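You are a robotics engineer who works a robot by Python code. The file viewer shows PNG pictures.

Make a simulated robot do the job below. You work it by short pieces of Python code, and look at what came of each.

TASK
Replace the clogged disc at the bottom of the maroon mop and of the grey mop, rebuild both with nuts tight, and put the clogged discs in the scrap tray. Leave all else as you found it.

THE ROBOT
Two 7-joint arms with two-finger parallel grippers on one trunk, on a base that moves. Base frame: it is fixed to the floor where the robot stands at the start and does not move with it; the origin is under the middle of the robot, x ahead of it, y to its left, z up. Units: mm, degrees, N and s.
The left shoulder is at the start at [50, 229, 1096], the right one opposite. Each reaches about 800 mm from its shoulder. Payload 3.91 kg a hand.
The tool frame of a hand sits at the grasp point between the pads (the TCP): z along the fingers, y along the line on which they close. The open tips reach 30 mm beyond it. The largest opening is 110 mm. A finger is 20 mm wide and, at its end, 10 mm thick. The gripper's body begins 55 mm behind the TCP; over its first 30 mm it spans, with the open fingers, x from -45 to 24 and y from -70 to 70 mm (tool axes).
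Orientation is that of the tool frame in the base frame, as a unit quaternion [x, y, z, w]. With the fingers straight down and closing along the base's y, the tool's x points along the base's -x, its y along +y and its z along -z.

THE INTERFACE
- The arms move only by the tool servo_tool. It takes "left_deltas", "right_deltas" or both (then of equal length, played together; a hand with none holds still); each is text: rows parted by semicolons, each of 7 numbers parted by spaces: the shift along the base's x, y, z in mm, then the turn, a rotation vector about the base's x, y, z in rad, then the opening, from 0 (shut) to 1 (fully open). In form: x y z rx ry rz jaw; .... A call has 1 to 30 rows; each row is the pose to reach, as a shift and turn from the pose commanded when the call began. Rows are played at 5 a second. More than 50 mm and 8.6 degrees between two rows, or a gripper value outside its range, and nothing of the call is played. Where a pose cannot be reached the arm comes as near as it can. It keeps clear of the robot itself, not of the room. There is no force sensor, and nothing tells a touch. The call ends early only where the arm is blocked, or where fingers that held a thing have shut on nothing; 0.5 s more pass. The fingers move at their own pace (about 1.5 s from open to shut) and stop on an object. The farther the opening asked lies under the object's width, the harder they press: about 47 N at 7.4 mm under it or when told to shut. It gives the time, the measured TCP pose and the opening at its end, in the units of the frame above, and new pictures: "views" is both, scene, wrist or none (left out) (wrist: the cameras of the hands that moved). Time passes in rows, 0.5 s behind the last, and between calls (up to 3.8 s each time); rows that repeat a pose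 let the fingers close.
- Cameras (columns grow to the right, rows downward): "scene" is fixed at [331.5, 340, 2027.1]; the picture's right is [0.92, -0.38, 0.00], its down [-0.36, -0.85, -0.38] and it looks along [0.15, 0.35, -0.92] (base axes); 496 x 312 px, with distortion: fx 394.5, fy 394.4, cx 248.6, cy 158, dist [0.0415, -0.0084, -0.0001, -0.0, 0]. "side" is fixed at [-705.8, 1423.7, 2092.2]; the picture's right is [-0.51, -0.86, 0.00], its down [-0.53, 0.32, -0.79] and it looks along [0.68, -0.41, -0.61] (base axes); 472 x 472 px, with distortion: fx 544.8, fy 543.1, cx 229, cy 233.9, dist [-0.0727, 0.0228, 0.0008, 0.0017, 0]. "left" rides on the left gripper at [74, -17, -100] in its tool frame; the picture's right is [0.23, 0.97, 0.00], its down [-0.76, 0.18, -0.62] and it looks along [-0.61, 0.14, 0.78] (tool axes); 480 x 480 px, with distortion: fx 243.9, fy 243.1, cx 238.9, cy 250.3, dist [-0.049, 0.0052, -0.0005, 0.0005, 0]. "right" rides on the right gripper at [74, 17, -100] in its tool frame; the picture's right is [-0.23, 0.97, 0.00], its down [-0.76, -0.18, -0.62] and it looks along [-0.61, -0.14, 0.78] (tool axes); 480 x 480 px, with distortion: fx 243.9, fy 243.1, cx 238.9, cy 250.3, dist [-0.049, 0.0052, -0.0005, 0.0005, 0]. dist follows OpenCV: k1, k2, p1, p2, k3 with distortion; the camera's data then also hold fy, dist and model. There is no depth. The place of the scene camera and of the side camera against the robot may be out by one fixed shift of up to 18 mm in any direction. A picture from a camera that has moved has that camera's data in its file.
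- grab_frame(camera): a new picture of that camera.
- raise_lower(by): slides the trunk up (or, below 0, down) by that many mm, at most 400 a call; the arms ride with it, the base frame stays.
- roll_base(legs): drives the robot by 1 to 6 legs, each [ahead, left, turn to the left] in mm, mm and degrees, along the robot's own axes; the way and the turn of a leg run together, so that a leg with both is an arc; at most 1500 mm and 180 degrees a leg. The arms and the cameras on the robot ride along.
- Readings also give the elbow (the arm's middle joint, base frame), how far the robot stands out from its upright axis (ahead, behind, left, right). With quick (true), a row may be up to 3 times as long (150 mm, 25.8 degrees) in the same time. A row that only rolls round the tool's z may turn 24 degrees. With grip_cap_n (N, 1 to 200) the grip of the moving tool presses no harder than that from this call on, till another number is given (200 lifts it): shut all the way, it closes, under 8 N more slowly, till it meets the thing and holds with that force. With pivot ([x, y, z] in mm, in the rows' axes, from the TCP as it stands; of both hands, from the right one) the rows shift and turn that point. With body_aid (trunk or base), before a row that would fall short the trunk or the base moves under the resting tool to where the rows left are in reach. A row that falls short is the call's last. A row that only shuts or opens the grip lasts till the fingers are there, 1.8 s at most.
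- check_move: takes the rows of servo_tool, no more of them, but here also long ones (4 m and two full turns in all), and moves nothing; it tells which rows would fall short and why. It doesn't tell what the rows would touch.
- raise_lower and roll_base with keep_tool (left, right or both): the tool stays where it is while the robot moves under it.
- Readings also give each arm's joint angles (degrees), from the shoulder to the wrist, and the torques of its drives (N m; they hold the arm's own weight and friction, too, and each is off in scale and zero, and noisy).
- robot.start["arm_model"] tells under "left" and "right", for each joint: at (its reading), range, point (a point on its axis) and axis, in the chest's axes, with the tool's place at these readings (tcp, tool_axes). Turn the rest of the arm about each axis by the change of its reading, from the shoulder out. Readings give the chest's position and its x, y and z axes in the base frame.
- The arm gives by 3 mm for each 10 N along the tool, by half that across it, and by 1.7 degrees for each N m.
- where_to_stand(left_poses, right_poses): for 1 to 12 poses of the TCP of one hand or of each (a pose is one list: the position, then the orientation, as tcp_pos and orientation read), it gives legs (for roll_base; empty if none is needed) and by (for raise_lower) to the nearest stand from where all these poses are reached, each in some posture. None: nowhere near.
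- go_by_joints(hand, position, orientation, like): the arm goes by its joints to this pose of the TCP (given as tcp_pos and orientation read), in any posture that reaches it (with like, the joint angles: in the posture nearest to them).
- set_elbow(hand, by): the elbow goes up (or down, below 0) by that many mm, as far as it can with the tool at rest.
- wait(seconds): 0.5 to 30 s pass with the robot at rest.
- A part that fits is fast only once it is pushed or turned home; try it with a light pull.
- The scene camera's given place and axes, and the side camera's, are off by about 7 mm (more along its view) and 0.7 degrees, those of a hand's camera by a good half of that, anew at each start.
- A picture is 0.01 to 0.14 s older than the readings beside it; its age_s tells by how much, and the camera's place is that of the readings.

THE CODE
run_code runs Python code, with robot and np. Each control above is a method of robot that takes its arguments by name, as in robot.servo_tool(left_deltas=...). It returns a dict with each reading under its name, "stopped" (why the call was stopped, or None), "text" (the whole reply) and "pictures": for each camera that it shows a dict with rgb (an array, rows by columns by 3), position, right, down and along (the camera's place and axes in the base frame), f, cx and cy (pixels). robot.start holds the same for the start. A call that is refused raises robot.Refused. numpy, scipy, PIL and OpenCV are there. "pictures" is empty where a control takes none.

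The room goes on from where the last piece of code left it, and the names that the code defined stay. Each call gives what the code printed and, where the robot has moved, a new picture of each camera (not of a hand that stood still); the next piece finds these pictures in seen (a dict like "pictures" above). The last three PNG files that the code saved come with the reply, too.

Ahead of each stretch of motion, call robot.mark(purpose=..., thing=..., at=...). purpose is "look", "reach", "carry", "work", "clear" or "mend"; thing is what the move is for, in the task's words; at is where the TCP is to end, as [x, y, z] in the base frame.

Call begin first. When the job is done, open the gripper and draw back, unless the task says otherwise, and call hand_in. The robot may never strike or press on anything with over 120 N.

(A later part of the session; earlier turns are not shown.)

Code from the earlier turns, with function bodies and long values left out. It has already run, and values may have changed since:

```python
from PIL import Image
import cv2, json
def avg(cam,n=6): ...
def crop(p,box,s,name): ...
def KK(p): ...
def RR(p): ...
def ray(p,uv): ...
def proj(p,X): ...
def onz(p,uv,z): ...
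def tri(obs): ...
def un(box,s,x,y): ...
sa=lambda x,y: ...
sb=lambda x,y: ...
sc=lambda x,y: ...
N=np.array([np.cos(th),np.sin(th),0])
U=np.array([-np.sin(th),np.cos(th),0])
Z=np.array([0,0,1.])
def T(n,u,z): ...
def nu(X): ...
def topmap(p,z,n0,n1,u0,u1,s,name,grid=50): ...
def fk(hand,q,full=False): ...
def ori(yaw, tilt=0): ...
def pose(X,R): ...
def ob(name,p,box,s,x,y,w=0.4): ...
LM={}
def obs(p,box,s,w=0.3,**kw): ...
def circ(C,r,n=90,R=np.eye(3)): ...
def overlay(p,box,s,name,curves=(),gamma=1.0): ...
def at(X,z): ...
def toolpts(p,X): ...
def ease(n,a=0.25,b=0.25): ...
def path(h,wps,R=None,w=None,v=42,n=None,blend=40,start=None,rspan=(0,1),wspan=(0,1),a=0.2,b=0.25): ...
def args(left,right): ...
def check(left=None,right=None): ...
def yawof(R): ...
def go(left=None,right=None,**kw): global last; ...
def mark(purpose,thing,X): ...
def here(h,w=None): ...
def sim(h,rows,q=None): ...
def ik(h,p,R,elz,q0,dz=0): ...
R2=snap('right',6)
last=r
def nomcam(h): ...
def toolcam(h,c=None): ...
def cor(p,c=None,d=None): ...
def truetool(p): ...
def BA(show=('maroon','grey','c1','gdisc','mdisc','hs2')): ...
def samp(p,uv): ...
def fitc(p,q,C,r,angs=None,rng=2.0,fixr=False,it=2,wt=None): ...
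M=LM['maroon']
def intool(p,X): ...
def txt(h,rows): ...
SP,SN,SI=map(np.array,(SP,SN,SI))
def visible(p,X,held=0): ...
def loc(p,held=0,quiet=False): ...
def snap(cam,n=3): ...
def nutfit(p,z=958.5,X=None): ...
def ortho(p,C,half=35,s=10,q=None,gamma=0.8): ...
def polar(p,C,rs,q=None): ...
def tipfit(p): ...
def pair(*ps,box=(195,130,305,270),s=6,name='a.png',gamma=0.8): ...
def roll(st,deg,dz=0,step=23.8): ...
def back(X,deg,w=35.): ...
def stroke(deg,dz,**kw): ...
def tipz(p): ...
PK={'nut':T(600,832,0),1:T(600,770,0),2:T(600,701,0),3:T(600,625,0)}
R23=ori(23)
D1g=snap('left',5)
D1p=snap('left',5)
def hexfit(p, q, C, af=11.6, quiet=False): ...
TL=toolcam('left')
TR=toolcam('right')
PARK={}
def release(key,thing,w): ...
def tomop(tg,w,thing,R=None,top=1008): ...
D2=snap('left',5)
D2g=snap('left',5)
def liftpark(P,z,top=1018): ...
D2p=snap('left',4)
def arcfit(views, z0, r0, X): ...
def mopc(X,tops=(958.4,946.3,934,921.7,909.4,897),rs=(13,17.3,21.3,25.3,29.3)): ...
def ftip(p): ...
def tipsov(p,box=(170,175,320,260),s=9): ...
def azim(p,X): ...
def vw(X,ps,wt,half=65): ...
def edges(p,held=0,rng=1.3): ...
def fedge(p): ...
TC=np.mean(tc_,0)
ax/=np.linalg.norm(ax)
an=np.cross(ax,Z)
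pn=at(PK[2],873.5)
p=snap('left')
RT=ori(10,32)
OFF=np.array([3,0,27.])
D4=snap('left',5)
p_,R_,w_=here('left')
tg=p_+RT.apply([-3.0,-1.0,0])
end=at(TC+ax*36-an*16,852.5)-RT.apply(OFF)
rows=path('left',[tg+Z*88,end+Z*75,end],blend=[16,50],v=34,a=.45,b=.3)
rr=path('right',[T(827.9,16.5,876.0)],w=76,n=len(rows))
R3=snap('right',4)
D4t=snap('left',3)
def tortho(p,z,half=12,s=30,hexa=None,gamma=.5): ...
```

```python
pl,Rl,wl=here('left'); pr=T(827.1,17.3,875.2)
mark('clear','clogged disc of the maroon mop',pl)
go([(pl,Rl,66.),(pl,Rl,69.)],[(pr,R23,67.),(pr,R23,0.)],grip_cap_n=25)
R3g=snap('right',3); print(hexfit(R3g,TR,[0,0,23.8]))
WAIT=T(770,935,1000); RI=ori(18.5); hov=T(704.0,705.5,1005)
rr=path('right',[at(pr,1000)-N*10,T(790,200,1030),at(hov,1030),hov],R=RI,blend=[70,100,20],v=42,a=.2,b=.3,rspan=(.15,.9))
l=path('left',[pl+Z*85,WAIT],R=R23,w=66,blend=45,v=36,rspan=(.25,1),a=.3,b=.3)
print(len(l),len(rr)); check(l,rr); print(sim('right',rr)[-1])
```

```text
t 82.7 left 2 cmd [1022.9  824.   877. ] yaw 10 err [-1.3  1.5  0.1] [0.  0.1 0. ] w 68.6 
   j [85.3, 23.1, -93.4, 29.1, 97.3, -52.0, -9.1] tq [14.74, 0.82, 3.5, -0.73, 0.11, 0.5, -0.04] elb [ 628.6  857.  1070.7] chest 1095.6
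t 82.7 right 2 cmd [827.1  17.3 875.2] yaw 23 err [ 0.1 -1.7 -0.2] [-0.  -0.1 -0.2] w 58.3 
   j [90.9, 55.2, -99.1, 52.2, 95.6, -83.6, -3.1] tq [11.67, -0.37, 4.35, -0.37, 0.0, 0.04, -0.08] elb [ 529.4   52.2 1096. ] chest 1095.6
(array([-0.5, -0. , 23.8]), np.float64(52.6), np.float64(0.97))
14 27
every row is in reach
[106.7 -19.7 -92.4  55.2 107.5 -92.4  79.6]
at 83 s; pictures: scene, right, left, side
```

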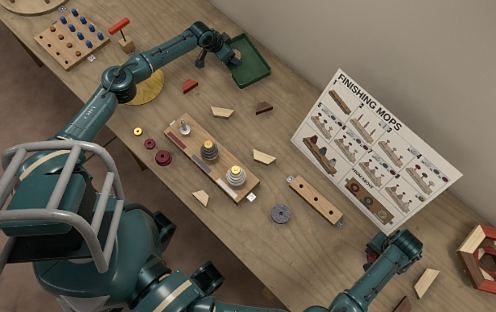

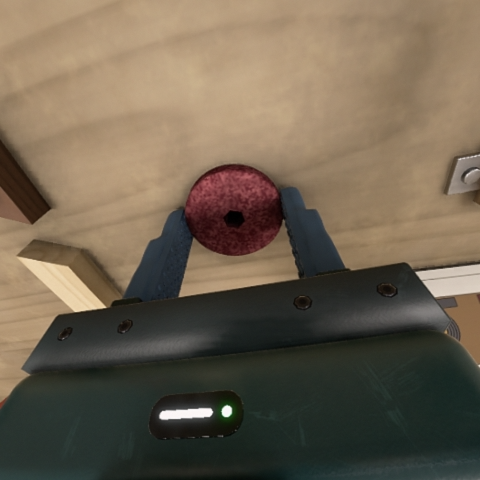

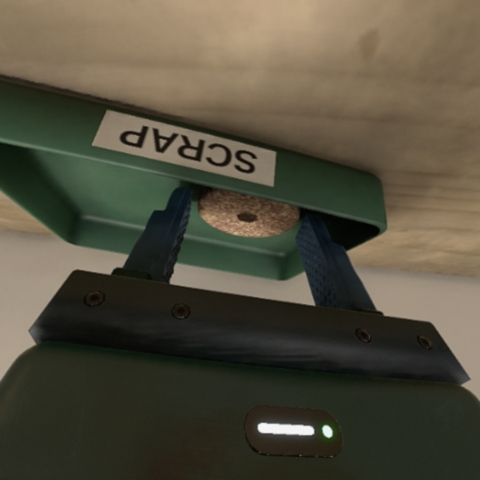

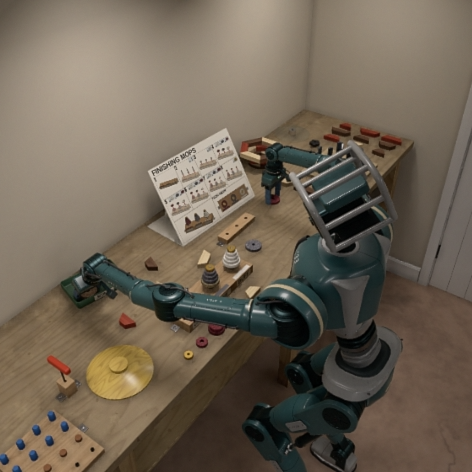

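```python
check(l,rr+[(at(hov,970),RI,0.),(at(hov,932),RI,0.)])
mark('carry','new maroon disc',at(hov,934))
go(l,rr)
R4=snap('right',5); loc(R4,30)
def holeworld(p,zt):
    hc,an_,sc_=hexfit(p,toolcam(p['cam']),[0,0,zt]); t,Rt=truetool(p); X=t+Rt@hc; d=Rt@[np.cos(np.radians(an_)),np.sin(np.radians(an_)),0]
    print('hole tool',hc,an_,sc_,'world',nu(X),'angle %.1f'%((np.degrees(np.arctan2(d[1],d[0]))-23+30)%60-30)); return X
holeworld(R4,23.8)
overlay(R4,(0,0,480,300),3,'a.png',[[LM[k] for k in('c1','c2','c3','c4','maroon','grey','white','screwL')],SP],0.8);
```

```text
every row is in reach
t 88.5 left 14 cmd [ 770.  935. 1000.] yaw 23 err [ 0.3 -0.9  0.7] [ 0.1  0.1 -0. ] w 65.4 
   j [113.0, 62.0, -105.6, 83.4, 99.9, -96.2, 20.2] tq [9.2, -2.53, 5.73, -1.27, 0.07, 0.0, -0.05] elb [ 484.6 1018.3 1154.7] chest 1095.6
t 88.5 right 27 cmd [ 704.   705.5 1005. ] yaw 18 err [ 1.6 -0.7 -0.5] [ 0.1  0.1 -0.1] w 58.3 
   j [106.7, -19.9, -92.7, 54.6, 107.8, -92.2, 79.3] tq [11.0, 2.85, 4.25, -1.31, 0.02, 0.0, -0.1] elb [ 610.   423.3 1175.4] chest 1095.6
loc n 154 res 0.13 drot [0.17, 0.02, 0.09] dpos [-1.5  0.4 -0.1] | tip [704.5 704.8 974.9] tip-cmd [ 0.5 -0.7 -0.1]
hole tool [-1.7 -0.2 23.8] 15.5 0.48 world [706.2 704.4 981.1] angle -20.0
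at 89 s; pictures: scene, right, left, side, a.png
```

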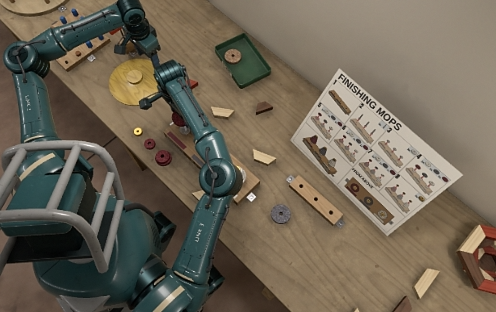

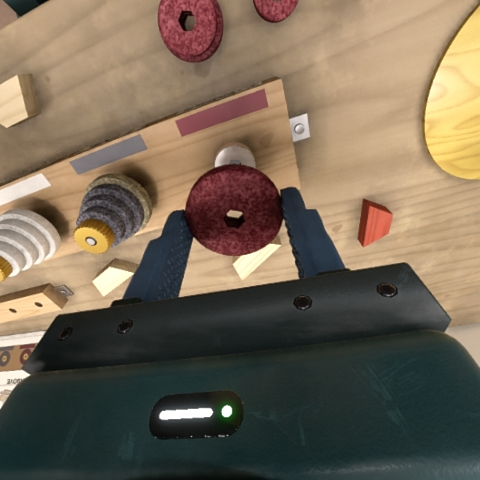

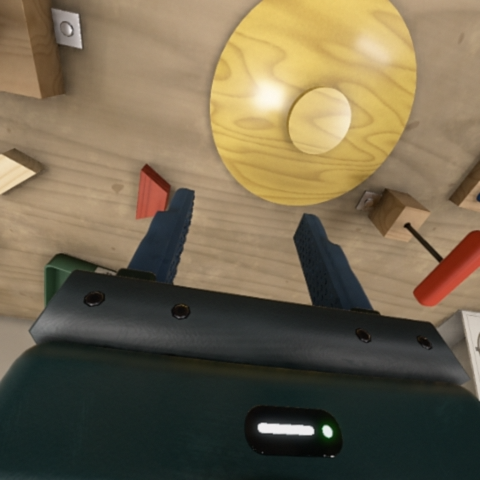

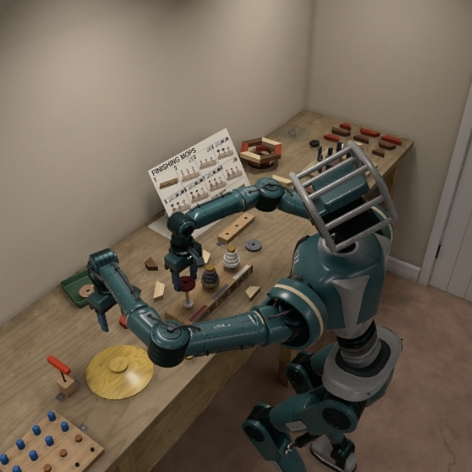

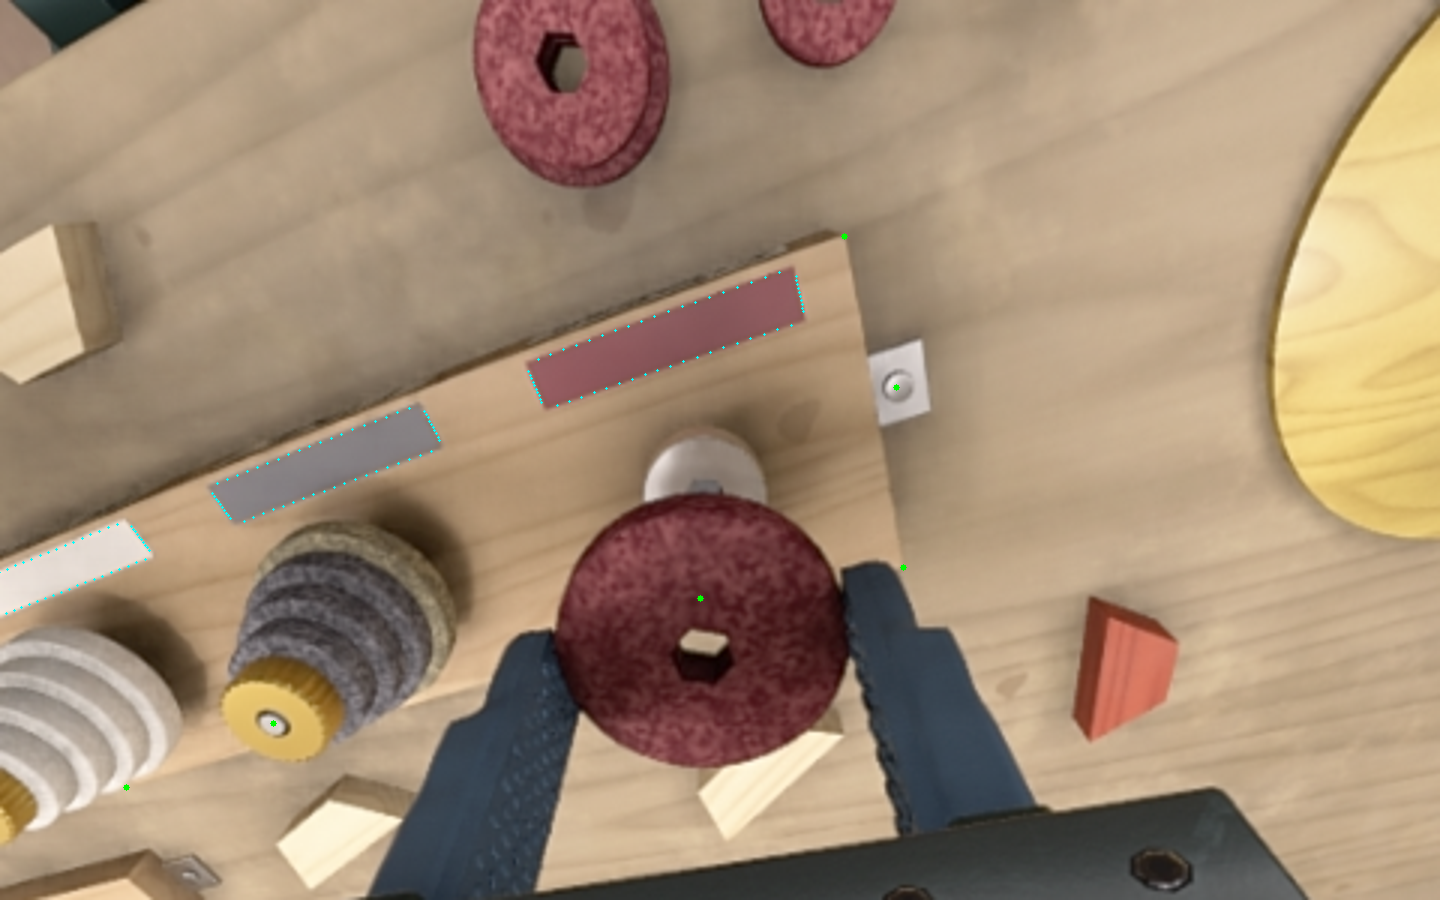

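```python
def rim(p,z,r,c=(0,0)): return fitc(p,toolcam(p['cam']),[c[0],c[1],z],r,np.arange(112,250,3),wt=[0.3,1,1],it=3)
print(rim(R3g,25.3,29.4),rim(R4,25.3,29.4))
XR=T(702.1,705.0,0)
go(right=[(at(XR,z),RI,0.) for z in (1001,996,990,985,981.5)])
R5=snap('right',5); loc(R5,30); print(rim(R5,25.3,29.4))
overlay(R5,(195,175,275,255),11,'a.png',[circ(at(M,959),3,20)],0.6);
```

```text
(array([-0.8, -0.1, 25.3]), np.float64(29.32), 0.1) (array([-0.9, -0.1, 25.3]), np.float64(29.3), 0.1)
t 89.8 right 5 cmd [702.1 705.  981.5] yaw 18 err [ 1.7  0.7 -0.6] [ 0.2  0.2 -0.1] w 58.3 
   j [105.2, -19.5, -95.5, 57.0, 108.0, -89.0, 80.4] tq [11.19, 3.56, 4.42, -1.0, -0.03, 0.11, 0.01] elb [ 612.7  419.  1171.6] chest 1096.0
loc n 143 res 0.13 drot [0.25, 0.0, 0.12] dpos [-1.4 -0.8 -0.5] | tip [701.6 705.2 951.2] tip-cmd [-0.5  0.2 -0.3]
(array([-1.1, -0.1, 25.3]), np.float64(29.17), 0.05)
at 90 s; pictures: scene, right, side, a.png
```

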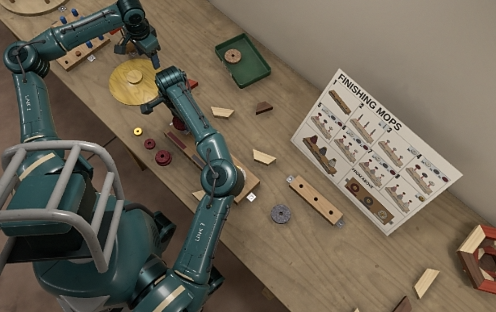

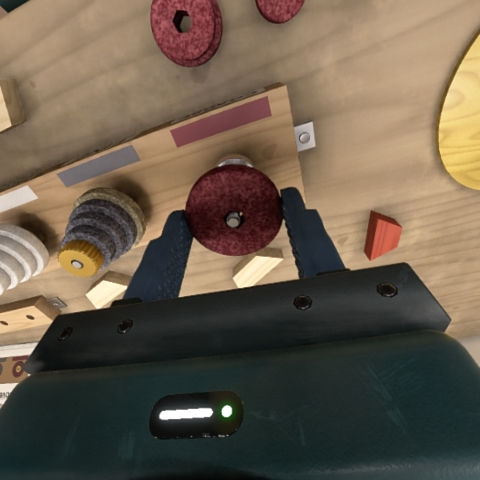

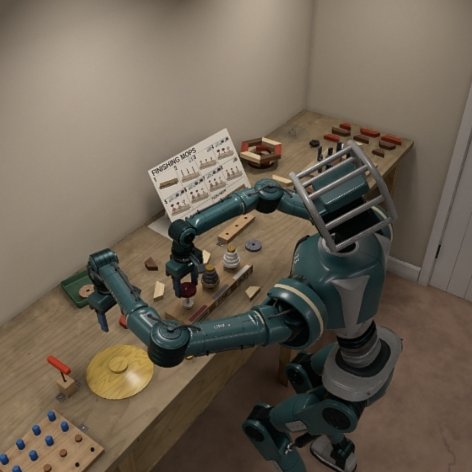

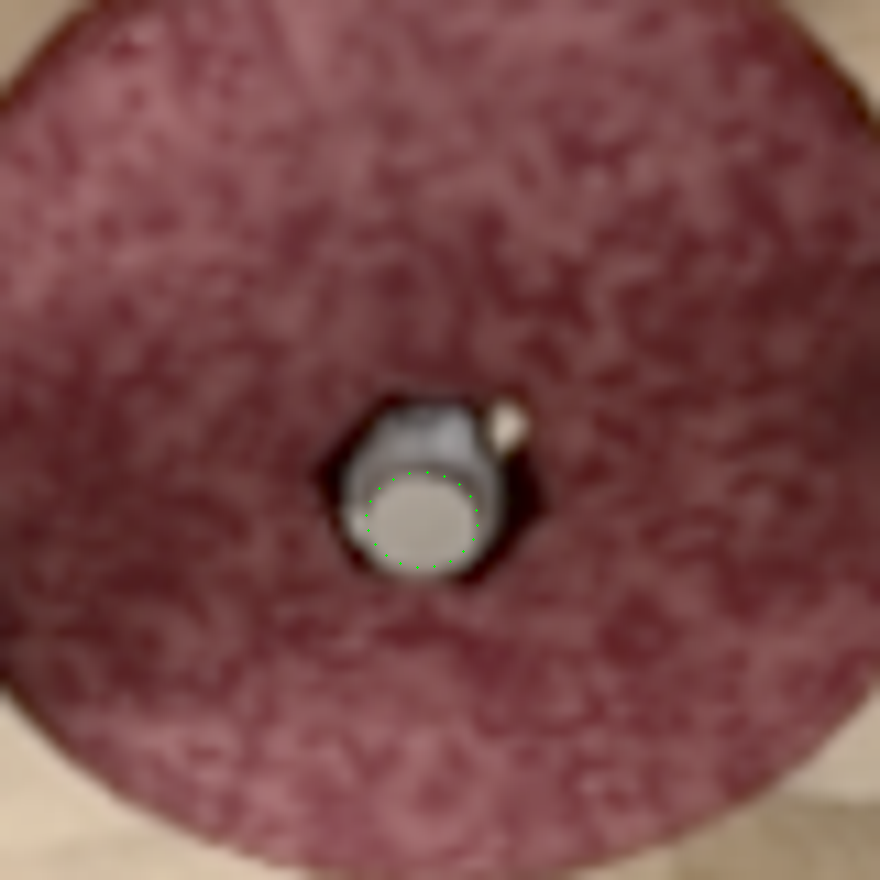

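```python
XR=T(702.8,704.2,0)
go(right=[(at(XR,z),RI,0.) for z in (980.5,978,975,972)])
R6=snap('right',3); loc(R6,30); c6=rim(R6,25.3,29.4); print(c6)
if abs(tipz(R6)[2]-942)<1.6 and abs(c6[0][0]+1)<0.6:
    go(right=path('right',[at(XR,933)],v=9))
    R6=snap('right',3); loc(R6,30); print(rim(R6,25.3,29.4))
overlay(R6,(175,150,295,290),7,'a.png',[circ(at(M,959),3,20)],0.6);
```

```text
t 90.9 right 4 cmd [702.8 704.2 972. ] yaw 18 err [-0.6 -0.3 -1. ] [ 0.2  0.2 -0.1] w 58.3 
   j [104.3, -19.1, -96.1, 58.0, 107.3, -88.1, 80.8] tq [11.26, 3.45, 4.5, -0.99, -0.08, 0.15, 0.03] elb [ 612.9  416.2 1162. ] chest 1096.0
loc n 138 res 0.17 drot [0.2, 0.01, 0.11] dpos [-1.9  0.4  0.1] | tip [701.4 704.  941.5] tip-cmd [-1.4 -0.2 -0.5]
(array([-1. , -0.1, 25.3]), np.float64(29.18), 0.05)
t 92.3 right 6 cmd [702.8 704.2 933. ] yaw 18 err [-0.3 -0.5  1.1] [ 0.1  0.1 -0.1] w 58.3 
   j [100.3, -19.0, -98.3, 59.3, 104.5, -85.0, 81.7] tq [10.81, 2.5, 4.31, -0.62, -0.05, 0.06, 0.01] elb [ 618.5  417.5 1144.2] chest 1096.1
loc n 116 res 0.14 drot [0.08, 0.03, 0.08] dpos [-1.8 -0.5  0.2] | tip [701.5 704.2 903.8] tip-cmd [-1.3 -0.   0.8]
(array([-0.7, -0.1, 25.3]), np.float64(29.38), 0.06)
at 92 s; pictures: scene, right, side, a.png
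```

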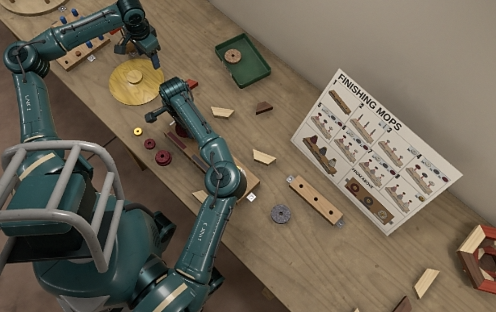

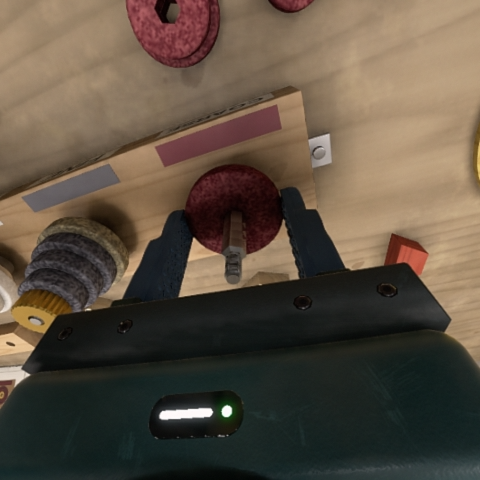

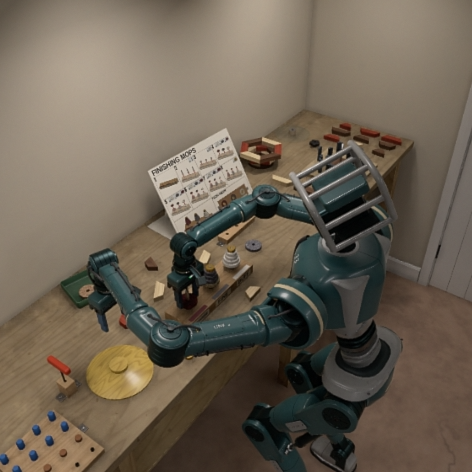

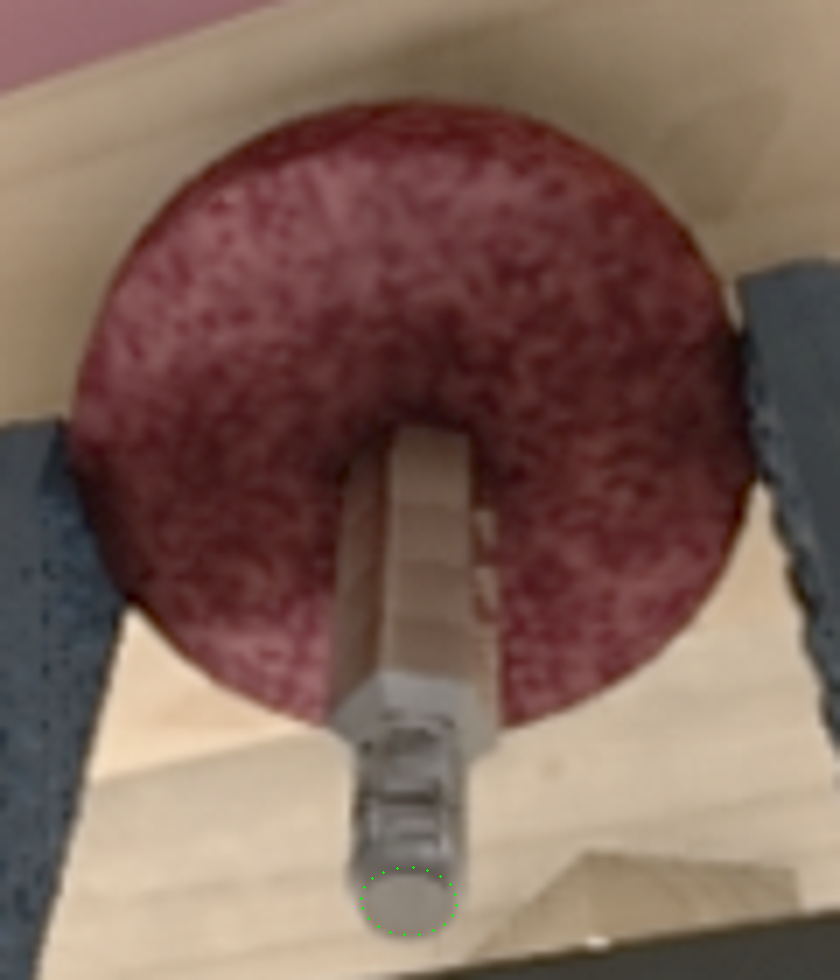

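```python
pr=at(XR,930.6)+N*0.4
mark('clear','new maroon disc',pr)
go(right=[(pr,RI,0.),(pr,RI,74.)])
R7=snap('right',3); loc(R7,30); c=rim(R7,25.3,29.4); print(c)
GD=LM['gdisc']; hg=at(GD,935)
rr=path('right',[at(pr,1022),T(715,400,1022),at(hg,1000),hg],R=R23,w=80,blend=[35,50,50],v=42,a=.2,b=.25,rspan=(.2,.9))
tg=at(PK[2],873.3)
l=[here('left')]*7+path('left',[T(610,760,1000),at(tg,950),tg],w=68,blend=[70,50],v=40,a=.3,b=.4)
print(len(rr),len(l),[int(np.linalg.norm(a[0]-b[0])) for a,b in zip(l,rr+[rr[-1]]*20)])
mark('reach','second and third disc of the maroon mop',tg)
go(l,rr)
P23=snap('left',3); print(hexfit(P23,TL,[0,0,12]))
R8=snap('right',4)
pair(P23,R8,box=(170,120,320,290),s=5,gamma=.6)
```

```text
t 93.0 right 2 cmd [703.2 704.2 930.6] yaw 18 err [ 0.5 -1.5 -1.8] [ 0.1  0.1 -0.1] w 74.5 
   j [99.8, -18.9, -98.6, 59.5, 104.2, -84.6, 81.7] tq [11.72, 1.49, 4.63, -1.0, 0.03, 0.06, -0.03] elb [ 619.8  415.5 1143.7] chest 1096.0
loc n 116 res 0.12 drot [0.07, 0.03, 0.14] dpos [-2.8  0.7 -0.7] | tip [702.2 703.4 899.6] tip-cmd [-1.  -0.8 -1. ]
(array([ 3.6,  0.1, 25.3]), np.float64(33.09), 0.45)
17 22 [248, 244, 240, 255, 293, 332, 371, 407, 436, 459, 476, 488, 499, 495, 475, 448, 426, 417, 416, 418, 419, 419]
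t 97.7 left 22 cmd [600.  701.  873.3] yaw 23 err [ 0.4  0.7 -0.2] [ 0.1  0.1 -0. ] w 68.3 
   j [102.8, 51.6, -111.6, 134.4, 87.5, -76.3, 81.4] tq [7.53, 0.41, 4.48, -0.59, 0.01, 0.09, -0.05] elb [ 536.5  983.4 1138.9] chest 1096.2
t 97.7 right 17 cmd [726.5 305.5 935. ] yaw 23 err [-0.3 -1.1 -0.6] [ 0.2  0.1 -0.3] w 80.2 
   j [101.5, 51.5, -99.4, 108.0, 96.8, -87.3, 56.2] tq [10.37, -1.18, 5.52, -0.32, -0.03, 0.04, -0.02] elb [ 541.    66.1 1134.7] chest 1096.2
(array([ 2.5,  0.6, 12. ]), np.float64(48.4), np.float64(0.97))
at 98 s; pictures: scene, right, left, side, a.png
```

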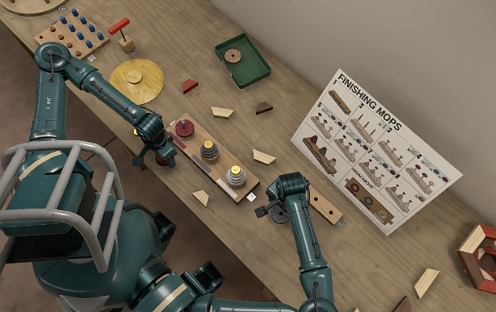

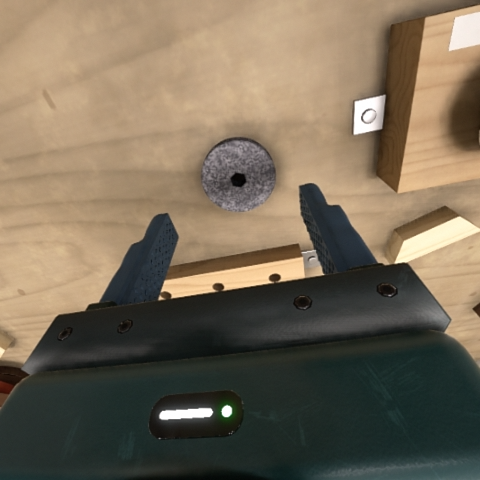

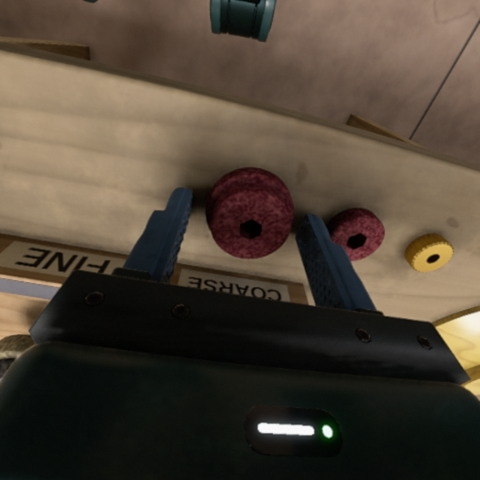

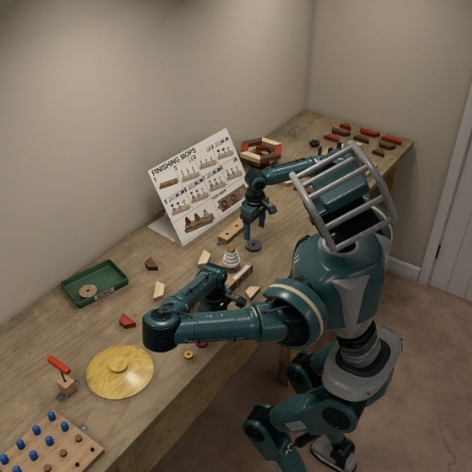

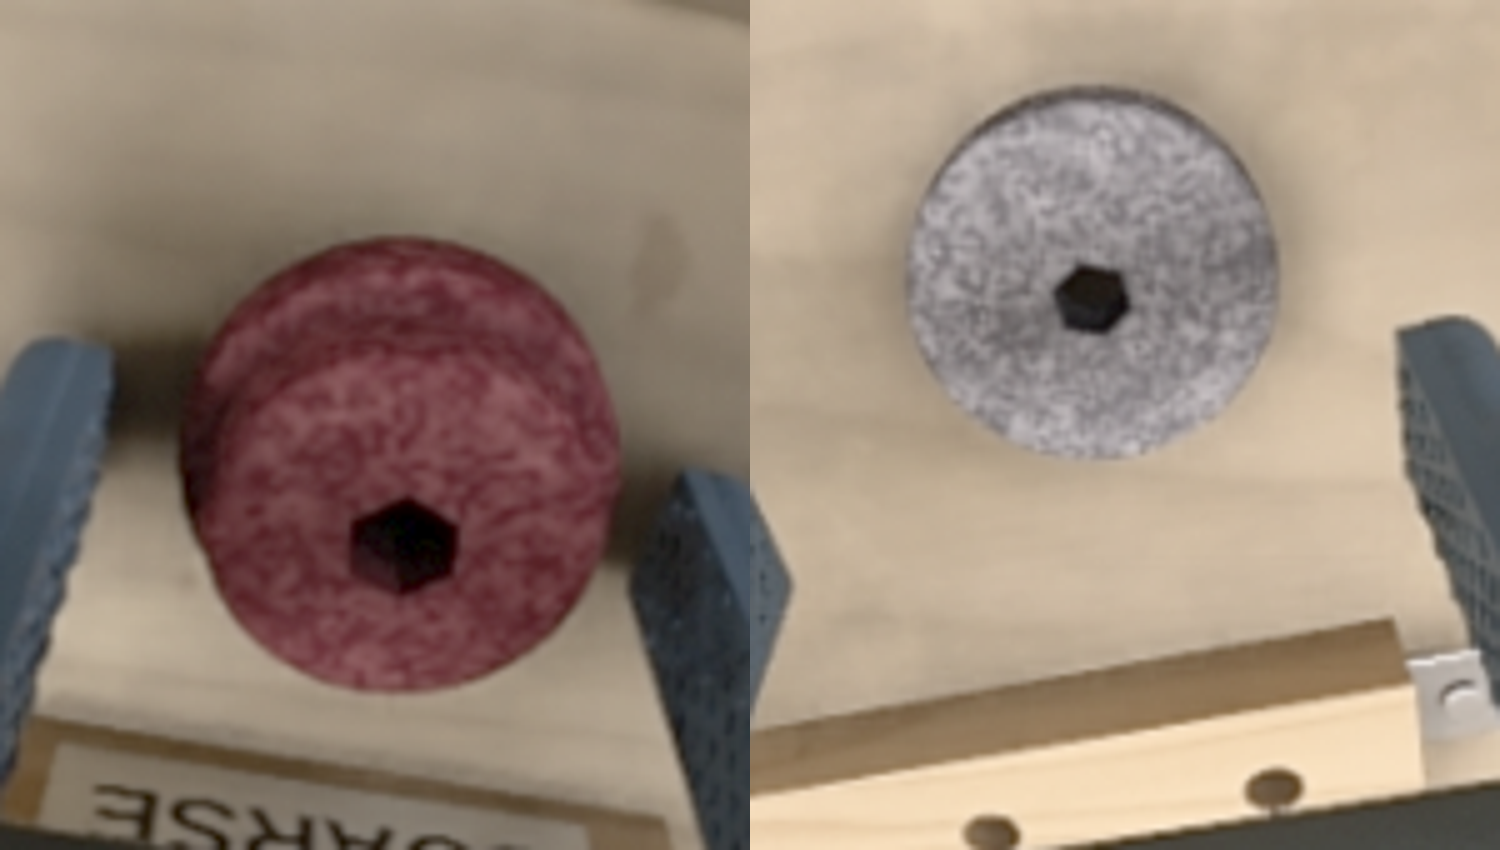

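```python
def rimz(p,z0,r,c=None,zs=(-2,0,2)):
    out=[]
    for dz in zs:
        h=hexfit(p,toolcam(p['cam']),[0,0,z0+dz])[0] if c is None else np.array([c[0]-dz*.6,c[1],0])
        C,rr_,e=rim(p,z0+dz+1.5,r,h); out.append((rr_,z0+dz,C[0],C[1],h[0],h[1],e))
    o=np.array(out); v=[np.polyval(np.polyfit(o[:,0],o[:,k],1),r) for k in range(1,6)]
    print('top z %.1f rim (%.1f,%.1f) hex (%.1f,%.1f)'%tuple(v),o[:,0].tolist(),o[:,6].tolist()); return v
print(intool(D2g,at(M,933.8))); rimz(D2g,20.8,21.7,c=(0.5,-0.5))
rimz(P23,14,21.7); rimz(PARK['m23']['pic'],13,21.7); rimz(D2p,15,21.7)
print(intool(D1g,at(M,946.5))); rimz(D1p,21.4,17.6)
pair(R6,R7,box=(175,150,295,290),gamma=.6)
```

```text
[ 0.6 -0.7 20.8]
top z 20.5 rim (-0.2,0.3) hex (0.7,-0.5) [21.39, 21.76, 22.11] [0.04, 0.05, 0.05]
top z 11.7 rim (2.2,0.6) hex (2.7,0.5) [21.76, 22.16, 22.55] [0.05, 0.05, 0.05]
top z 10.8 rim (1.3,-0.2) hex (1.7,-0.2) [21.75, 22.13, 22.53] [0.05, 0.05, 0.05]
top z 14.1 rim (0.5,0.3) hex (1.0,0.3) [21.49, 21.87, 22.24] [0.05, 0.05, 0.05]
[ 0.3  0.3 21.4]
top z 22.6 rim (-1.6,0.5) hex (-0.9,0.4) [17.14, 17.43, 17.72] [0.05, 0.05, 0.05]
at 98 s; pictures: a.png
```

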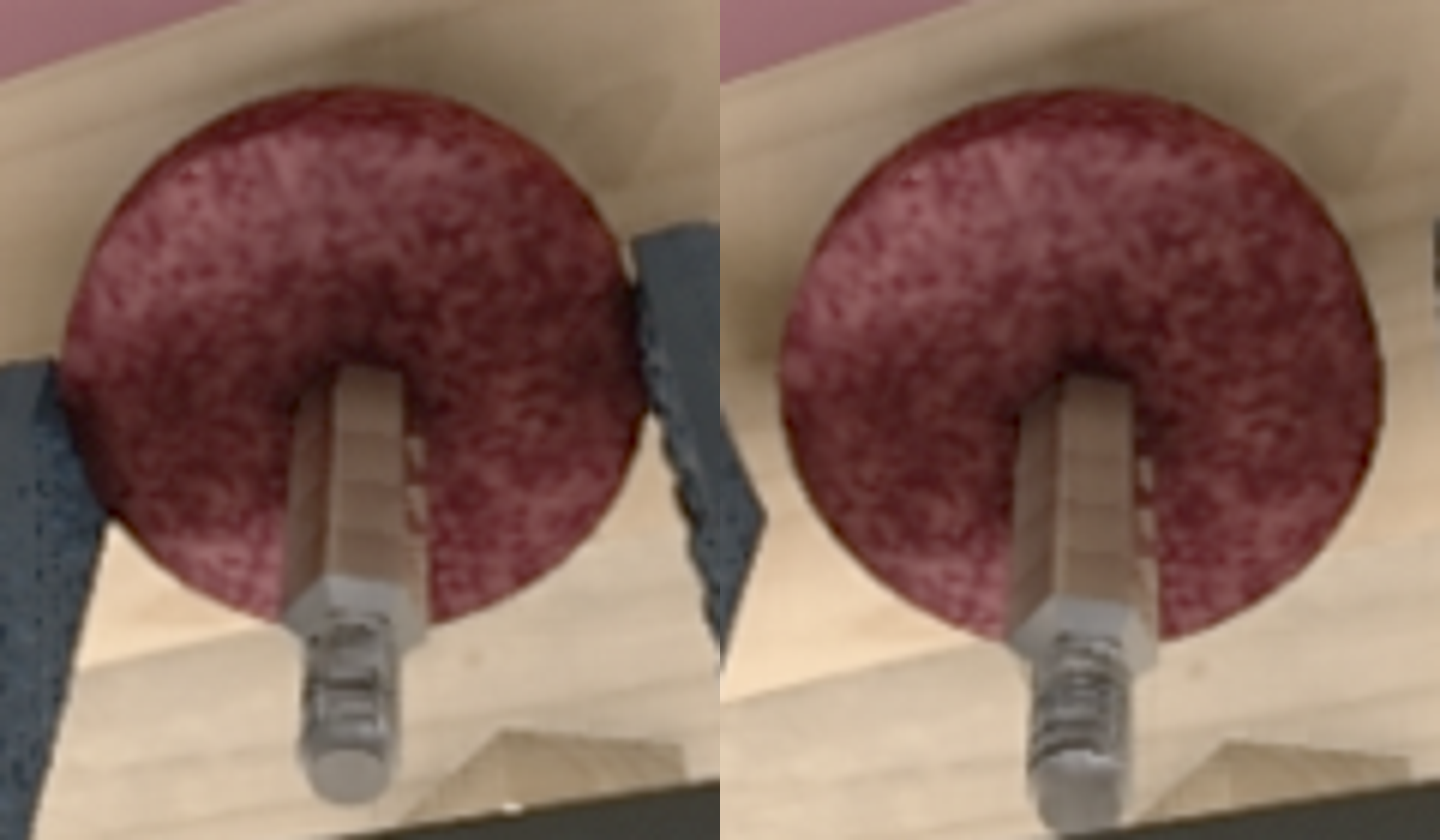

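```python
def hexpts(C,an,R=6.7,n=8):
    v=np.array([C+R*(N*np.cos(np.radians(an+60*k))+U*np.sin(np.radians(an+60*k))) for k in range(7)]); return np.vstack([np.linspace(v[k],v[k+1],n,endpoint=False) for k in range(6)])
C=onz(cor(R4),(187.3,20.4),862); print(nu(C))
C,r_,e=fitc(R4,cor(R4),at(C,860.7),21.7,np.arange(-90,20,3)); print(nu(C),r_,e)
C=onz(cor(R4),(187.3,20.4),862)
Image.fromarray(np.hstack([ortho(R4,C,12,30,gamma=.6),ortho(R8,GD,12,30,gamma=.6)])).save('a.png')
print(hexfit(R8,cor(R8),GD))
```

```text
[596.8 700.9 862. ]
[595.  701.2 860.7] 23.15 0.29
(array([550. , 565.6, 850.1]), np.float64(28.2), np.float64(0.99))
at 98 s; pictures: a.png
```

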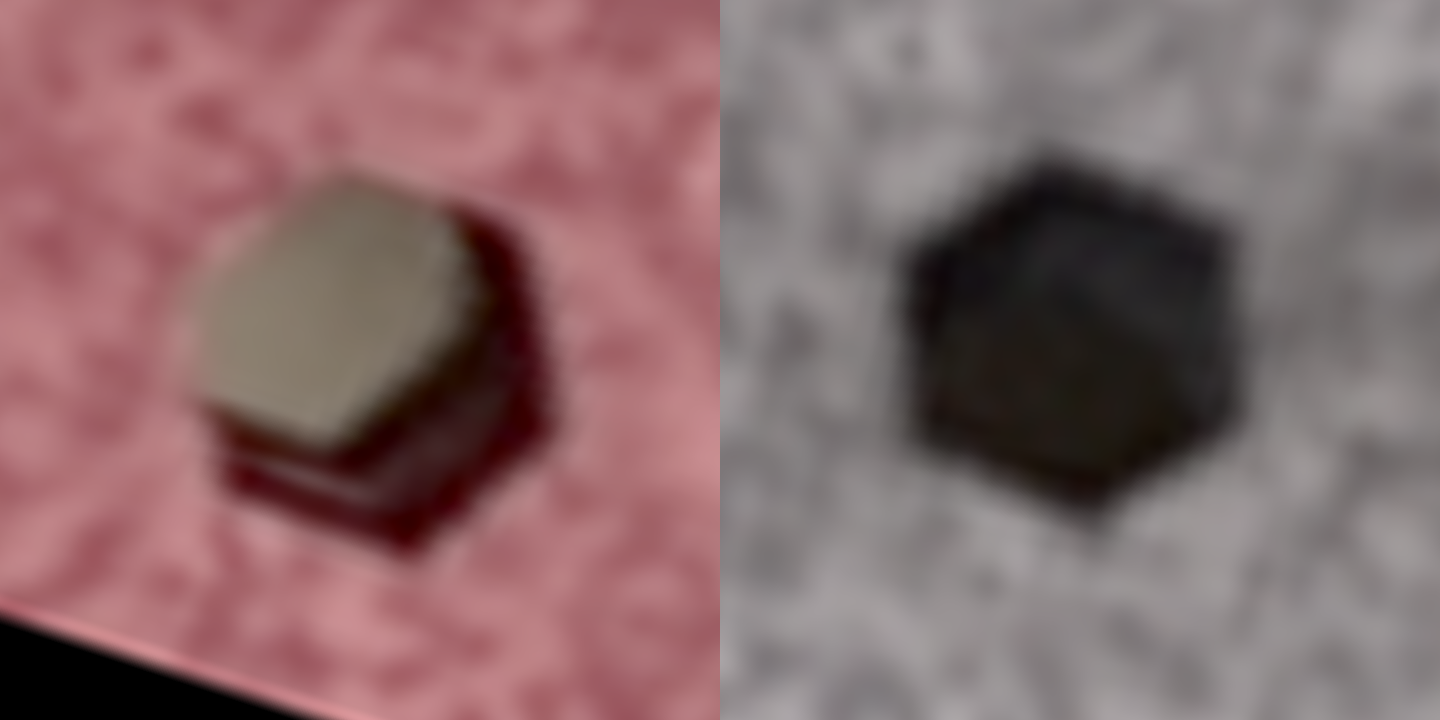

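```python
p_,R_,w_=here('left'); tg=p_+R23.apply([1.9,0.5,0])
R18=ori(18); XL=T(703.7,705.3,0)
mark('carry','second and third disc of the maroon mop',at(XL,945.5))
go([(tg,R23,60.),(tg,R23,0.)])
Pg=snap('left',3); rimz(Pg,12,21.7)
def tospindle(X,z,R):
    p_,R_,w_=here('left')
    go(path('left',[at(p_,z+8),at(X,z+16),at(X,z)],R=R,blend=[55,14],v=34,rspan=(.15,.85),a=.35,b=.4))
tospindle(XL,1003,R18)
Ph=snap('left',4); loc(Ph,26); v=rimz(Ph,12,21.7)
def world(p,X): t,Rt=truetool(p); return t+Rt@np.array(X,float)
print('hole',nu(world(Ph,[v[1],v[2],v[0]])))
pair(Pg,Ph,box=(185,150,315,290),gamma=.6)
```

```text
t 99.1 left 2 cmd [598.1 701.5 873.3] yaw 23 err [ 0.4  0.3 -0.8] [ 0.1  0.1 -0. ] w 50.3 
   j [102.8, 52.0, -111.7, 134.9, 87.4, -76.3, 81.6] tq [7.38, 0.01, 4.78, -0.42, 0.04, 0.02, -0.03] elb [ 533.8  984.8 1133.6] chest 1096.2
top z 11.6 rim (0.1,-0.1) hex (0.5,-0.1) [21.4, 21.79, 22.16] [0.05, 0.05, 0.05]
t 101.9 left 12 cmd [ 703.7  705.3 1003. ] yaw 18 err [-1.  -0.6 -0.9] [-0.1  0.1  0.3] w 50.3 
   j [113.1, 45.5, -100.7, 109.3, 107.4, -90.5, 57.5] tq [9.27, -0.01, 5.51, -2.27, 0.01, 0.11, -0.02] elb [ 546.6  959.8 1182.9] chest 1096.4
loc n 131 res 0.20 drot [0.15, -0.02, -0.01] dpos [ 0.4 -0.5  1.1] | tip [702.9 704.2 972.8] tip-cmd [-0.8 -1.1 -0.2]
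top z 11.3 rim (0.3,-0.1) hex (0.6,-0.2) [21.45, 21.84, 22.23] [0.05, 0.05, 0.05]
hole [702.7 704.1 991.5]
at 102 s; pictures: scene, left, side, a.png
```

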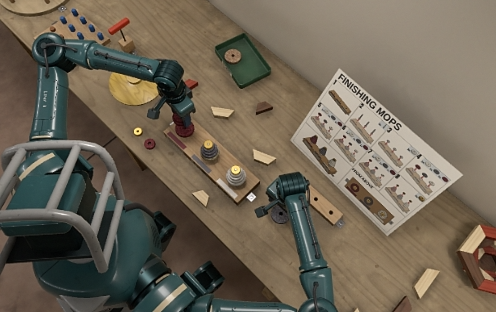

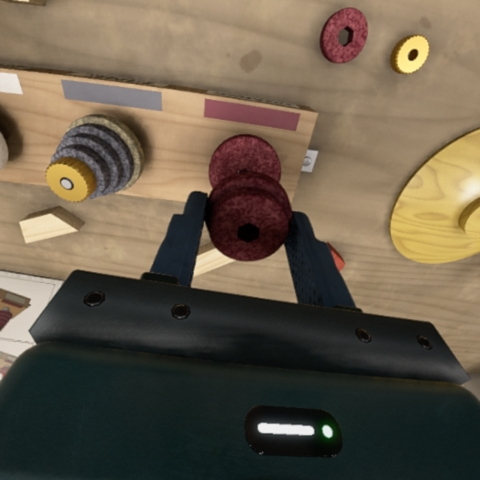

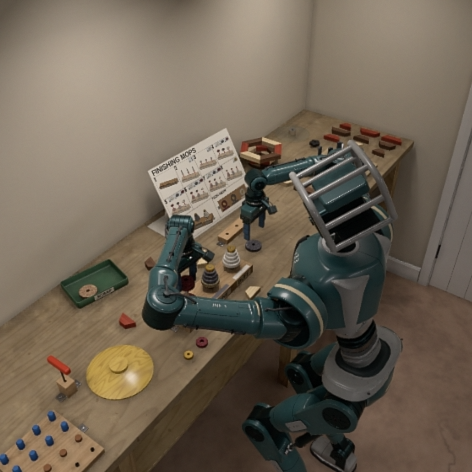

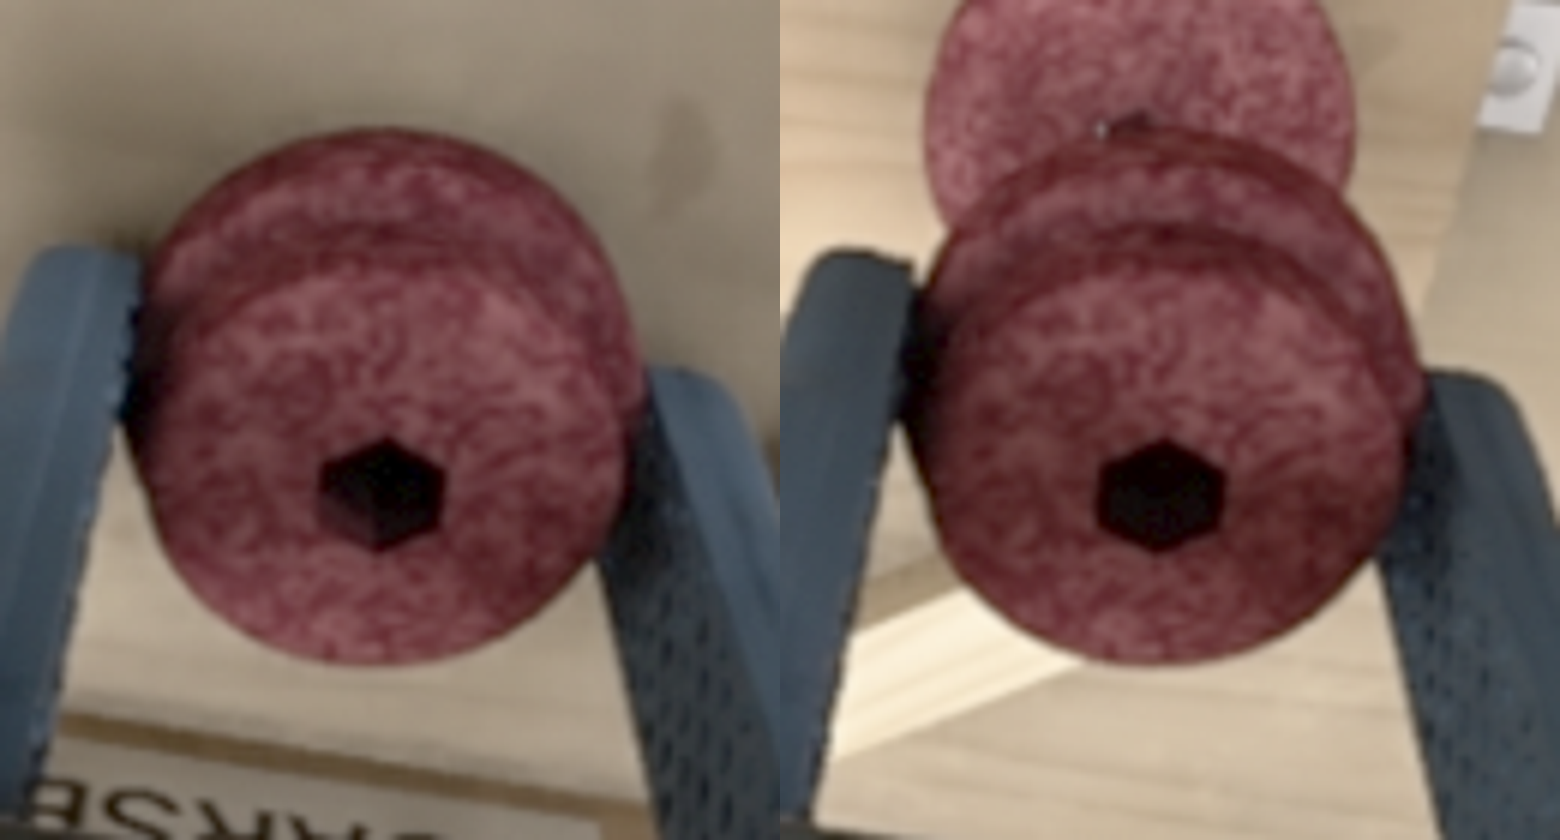

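```python
XL=T(703.8,705.3,0)
go([(at(XL,z),R18,0.) for z in (999,993,987,982,978,975)])
Pa=snap('left',3); loc(Pa,26); c=rim(Pa,13,21.7); print(c)
if abs(tipz(Pa)[2]-945)<1.7 and abs(c[0][0]-.2)<0.7:
    go(path('left',[at(XL,944.8)],v=7))
    Pb=snap('left',3); loc(Pb,26); print(rim(Pb,13,21.7))
    pair(Pa,Pb,box=(185,150,315,290),gamma=.6)
else: pair(Ph,Pa,box=(185,150,315,290),gamma=.6)
```

```text
t 103.6 left 6 cmd [703.8 705.3 975. ] yaw 18 err [-0.  -0.9 -0.4] [-0.1  0.1 -0.3] w 50.3 
   j [110.1, 46.0, -101.9, 110.8, 104.0, -87.7, 57.7] tq [9.36, -0.16, 5.17, -2.08, -0.01, 0.1, -0.03] elb [ 548.5  965.1 1172.8] chest 1096.3
loc n 116 res 0.13 drot [0.03, 0.01, -0.01] dpos [-0.5 -0.4  2.5] | tip [703.1 704.7 945. ] tip-cmd [-0.7 -0.6  0. ]
(array([ 0. , -0.1, 13. ]), np.float64(21.65), 0.05)
t 105.0 left 6 cmd [703.8 705.3 944.8] yaw 18 err [ 0.8 -0.4 -1.3] [-0.1  0.1 -0.3] w 50.3 
   j [107.9, 46.0, -104.8, 111.8, 101.0, -83.9, 58.2] tq [9.71, -0.44, 5.4, -1.48, 0.12, 0.0, -0.02] elb [ 552.8  965.9 1162.5] chest 1097.0
loc n 116 res 0.15 drot [0.03, 0.02, -0.07] dpos [-0.6  2.   0.4] | tip [703.5 704.5 914.9] tip-cmd [-0.3 -0.8  0.1]
(array([-0.1, -0.1, 13. ]), np.float64(21.65), 0.06)
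at 105 s; pictures: scene, left, side, a.png
```

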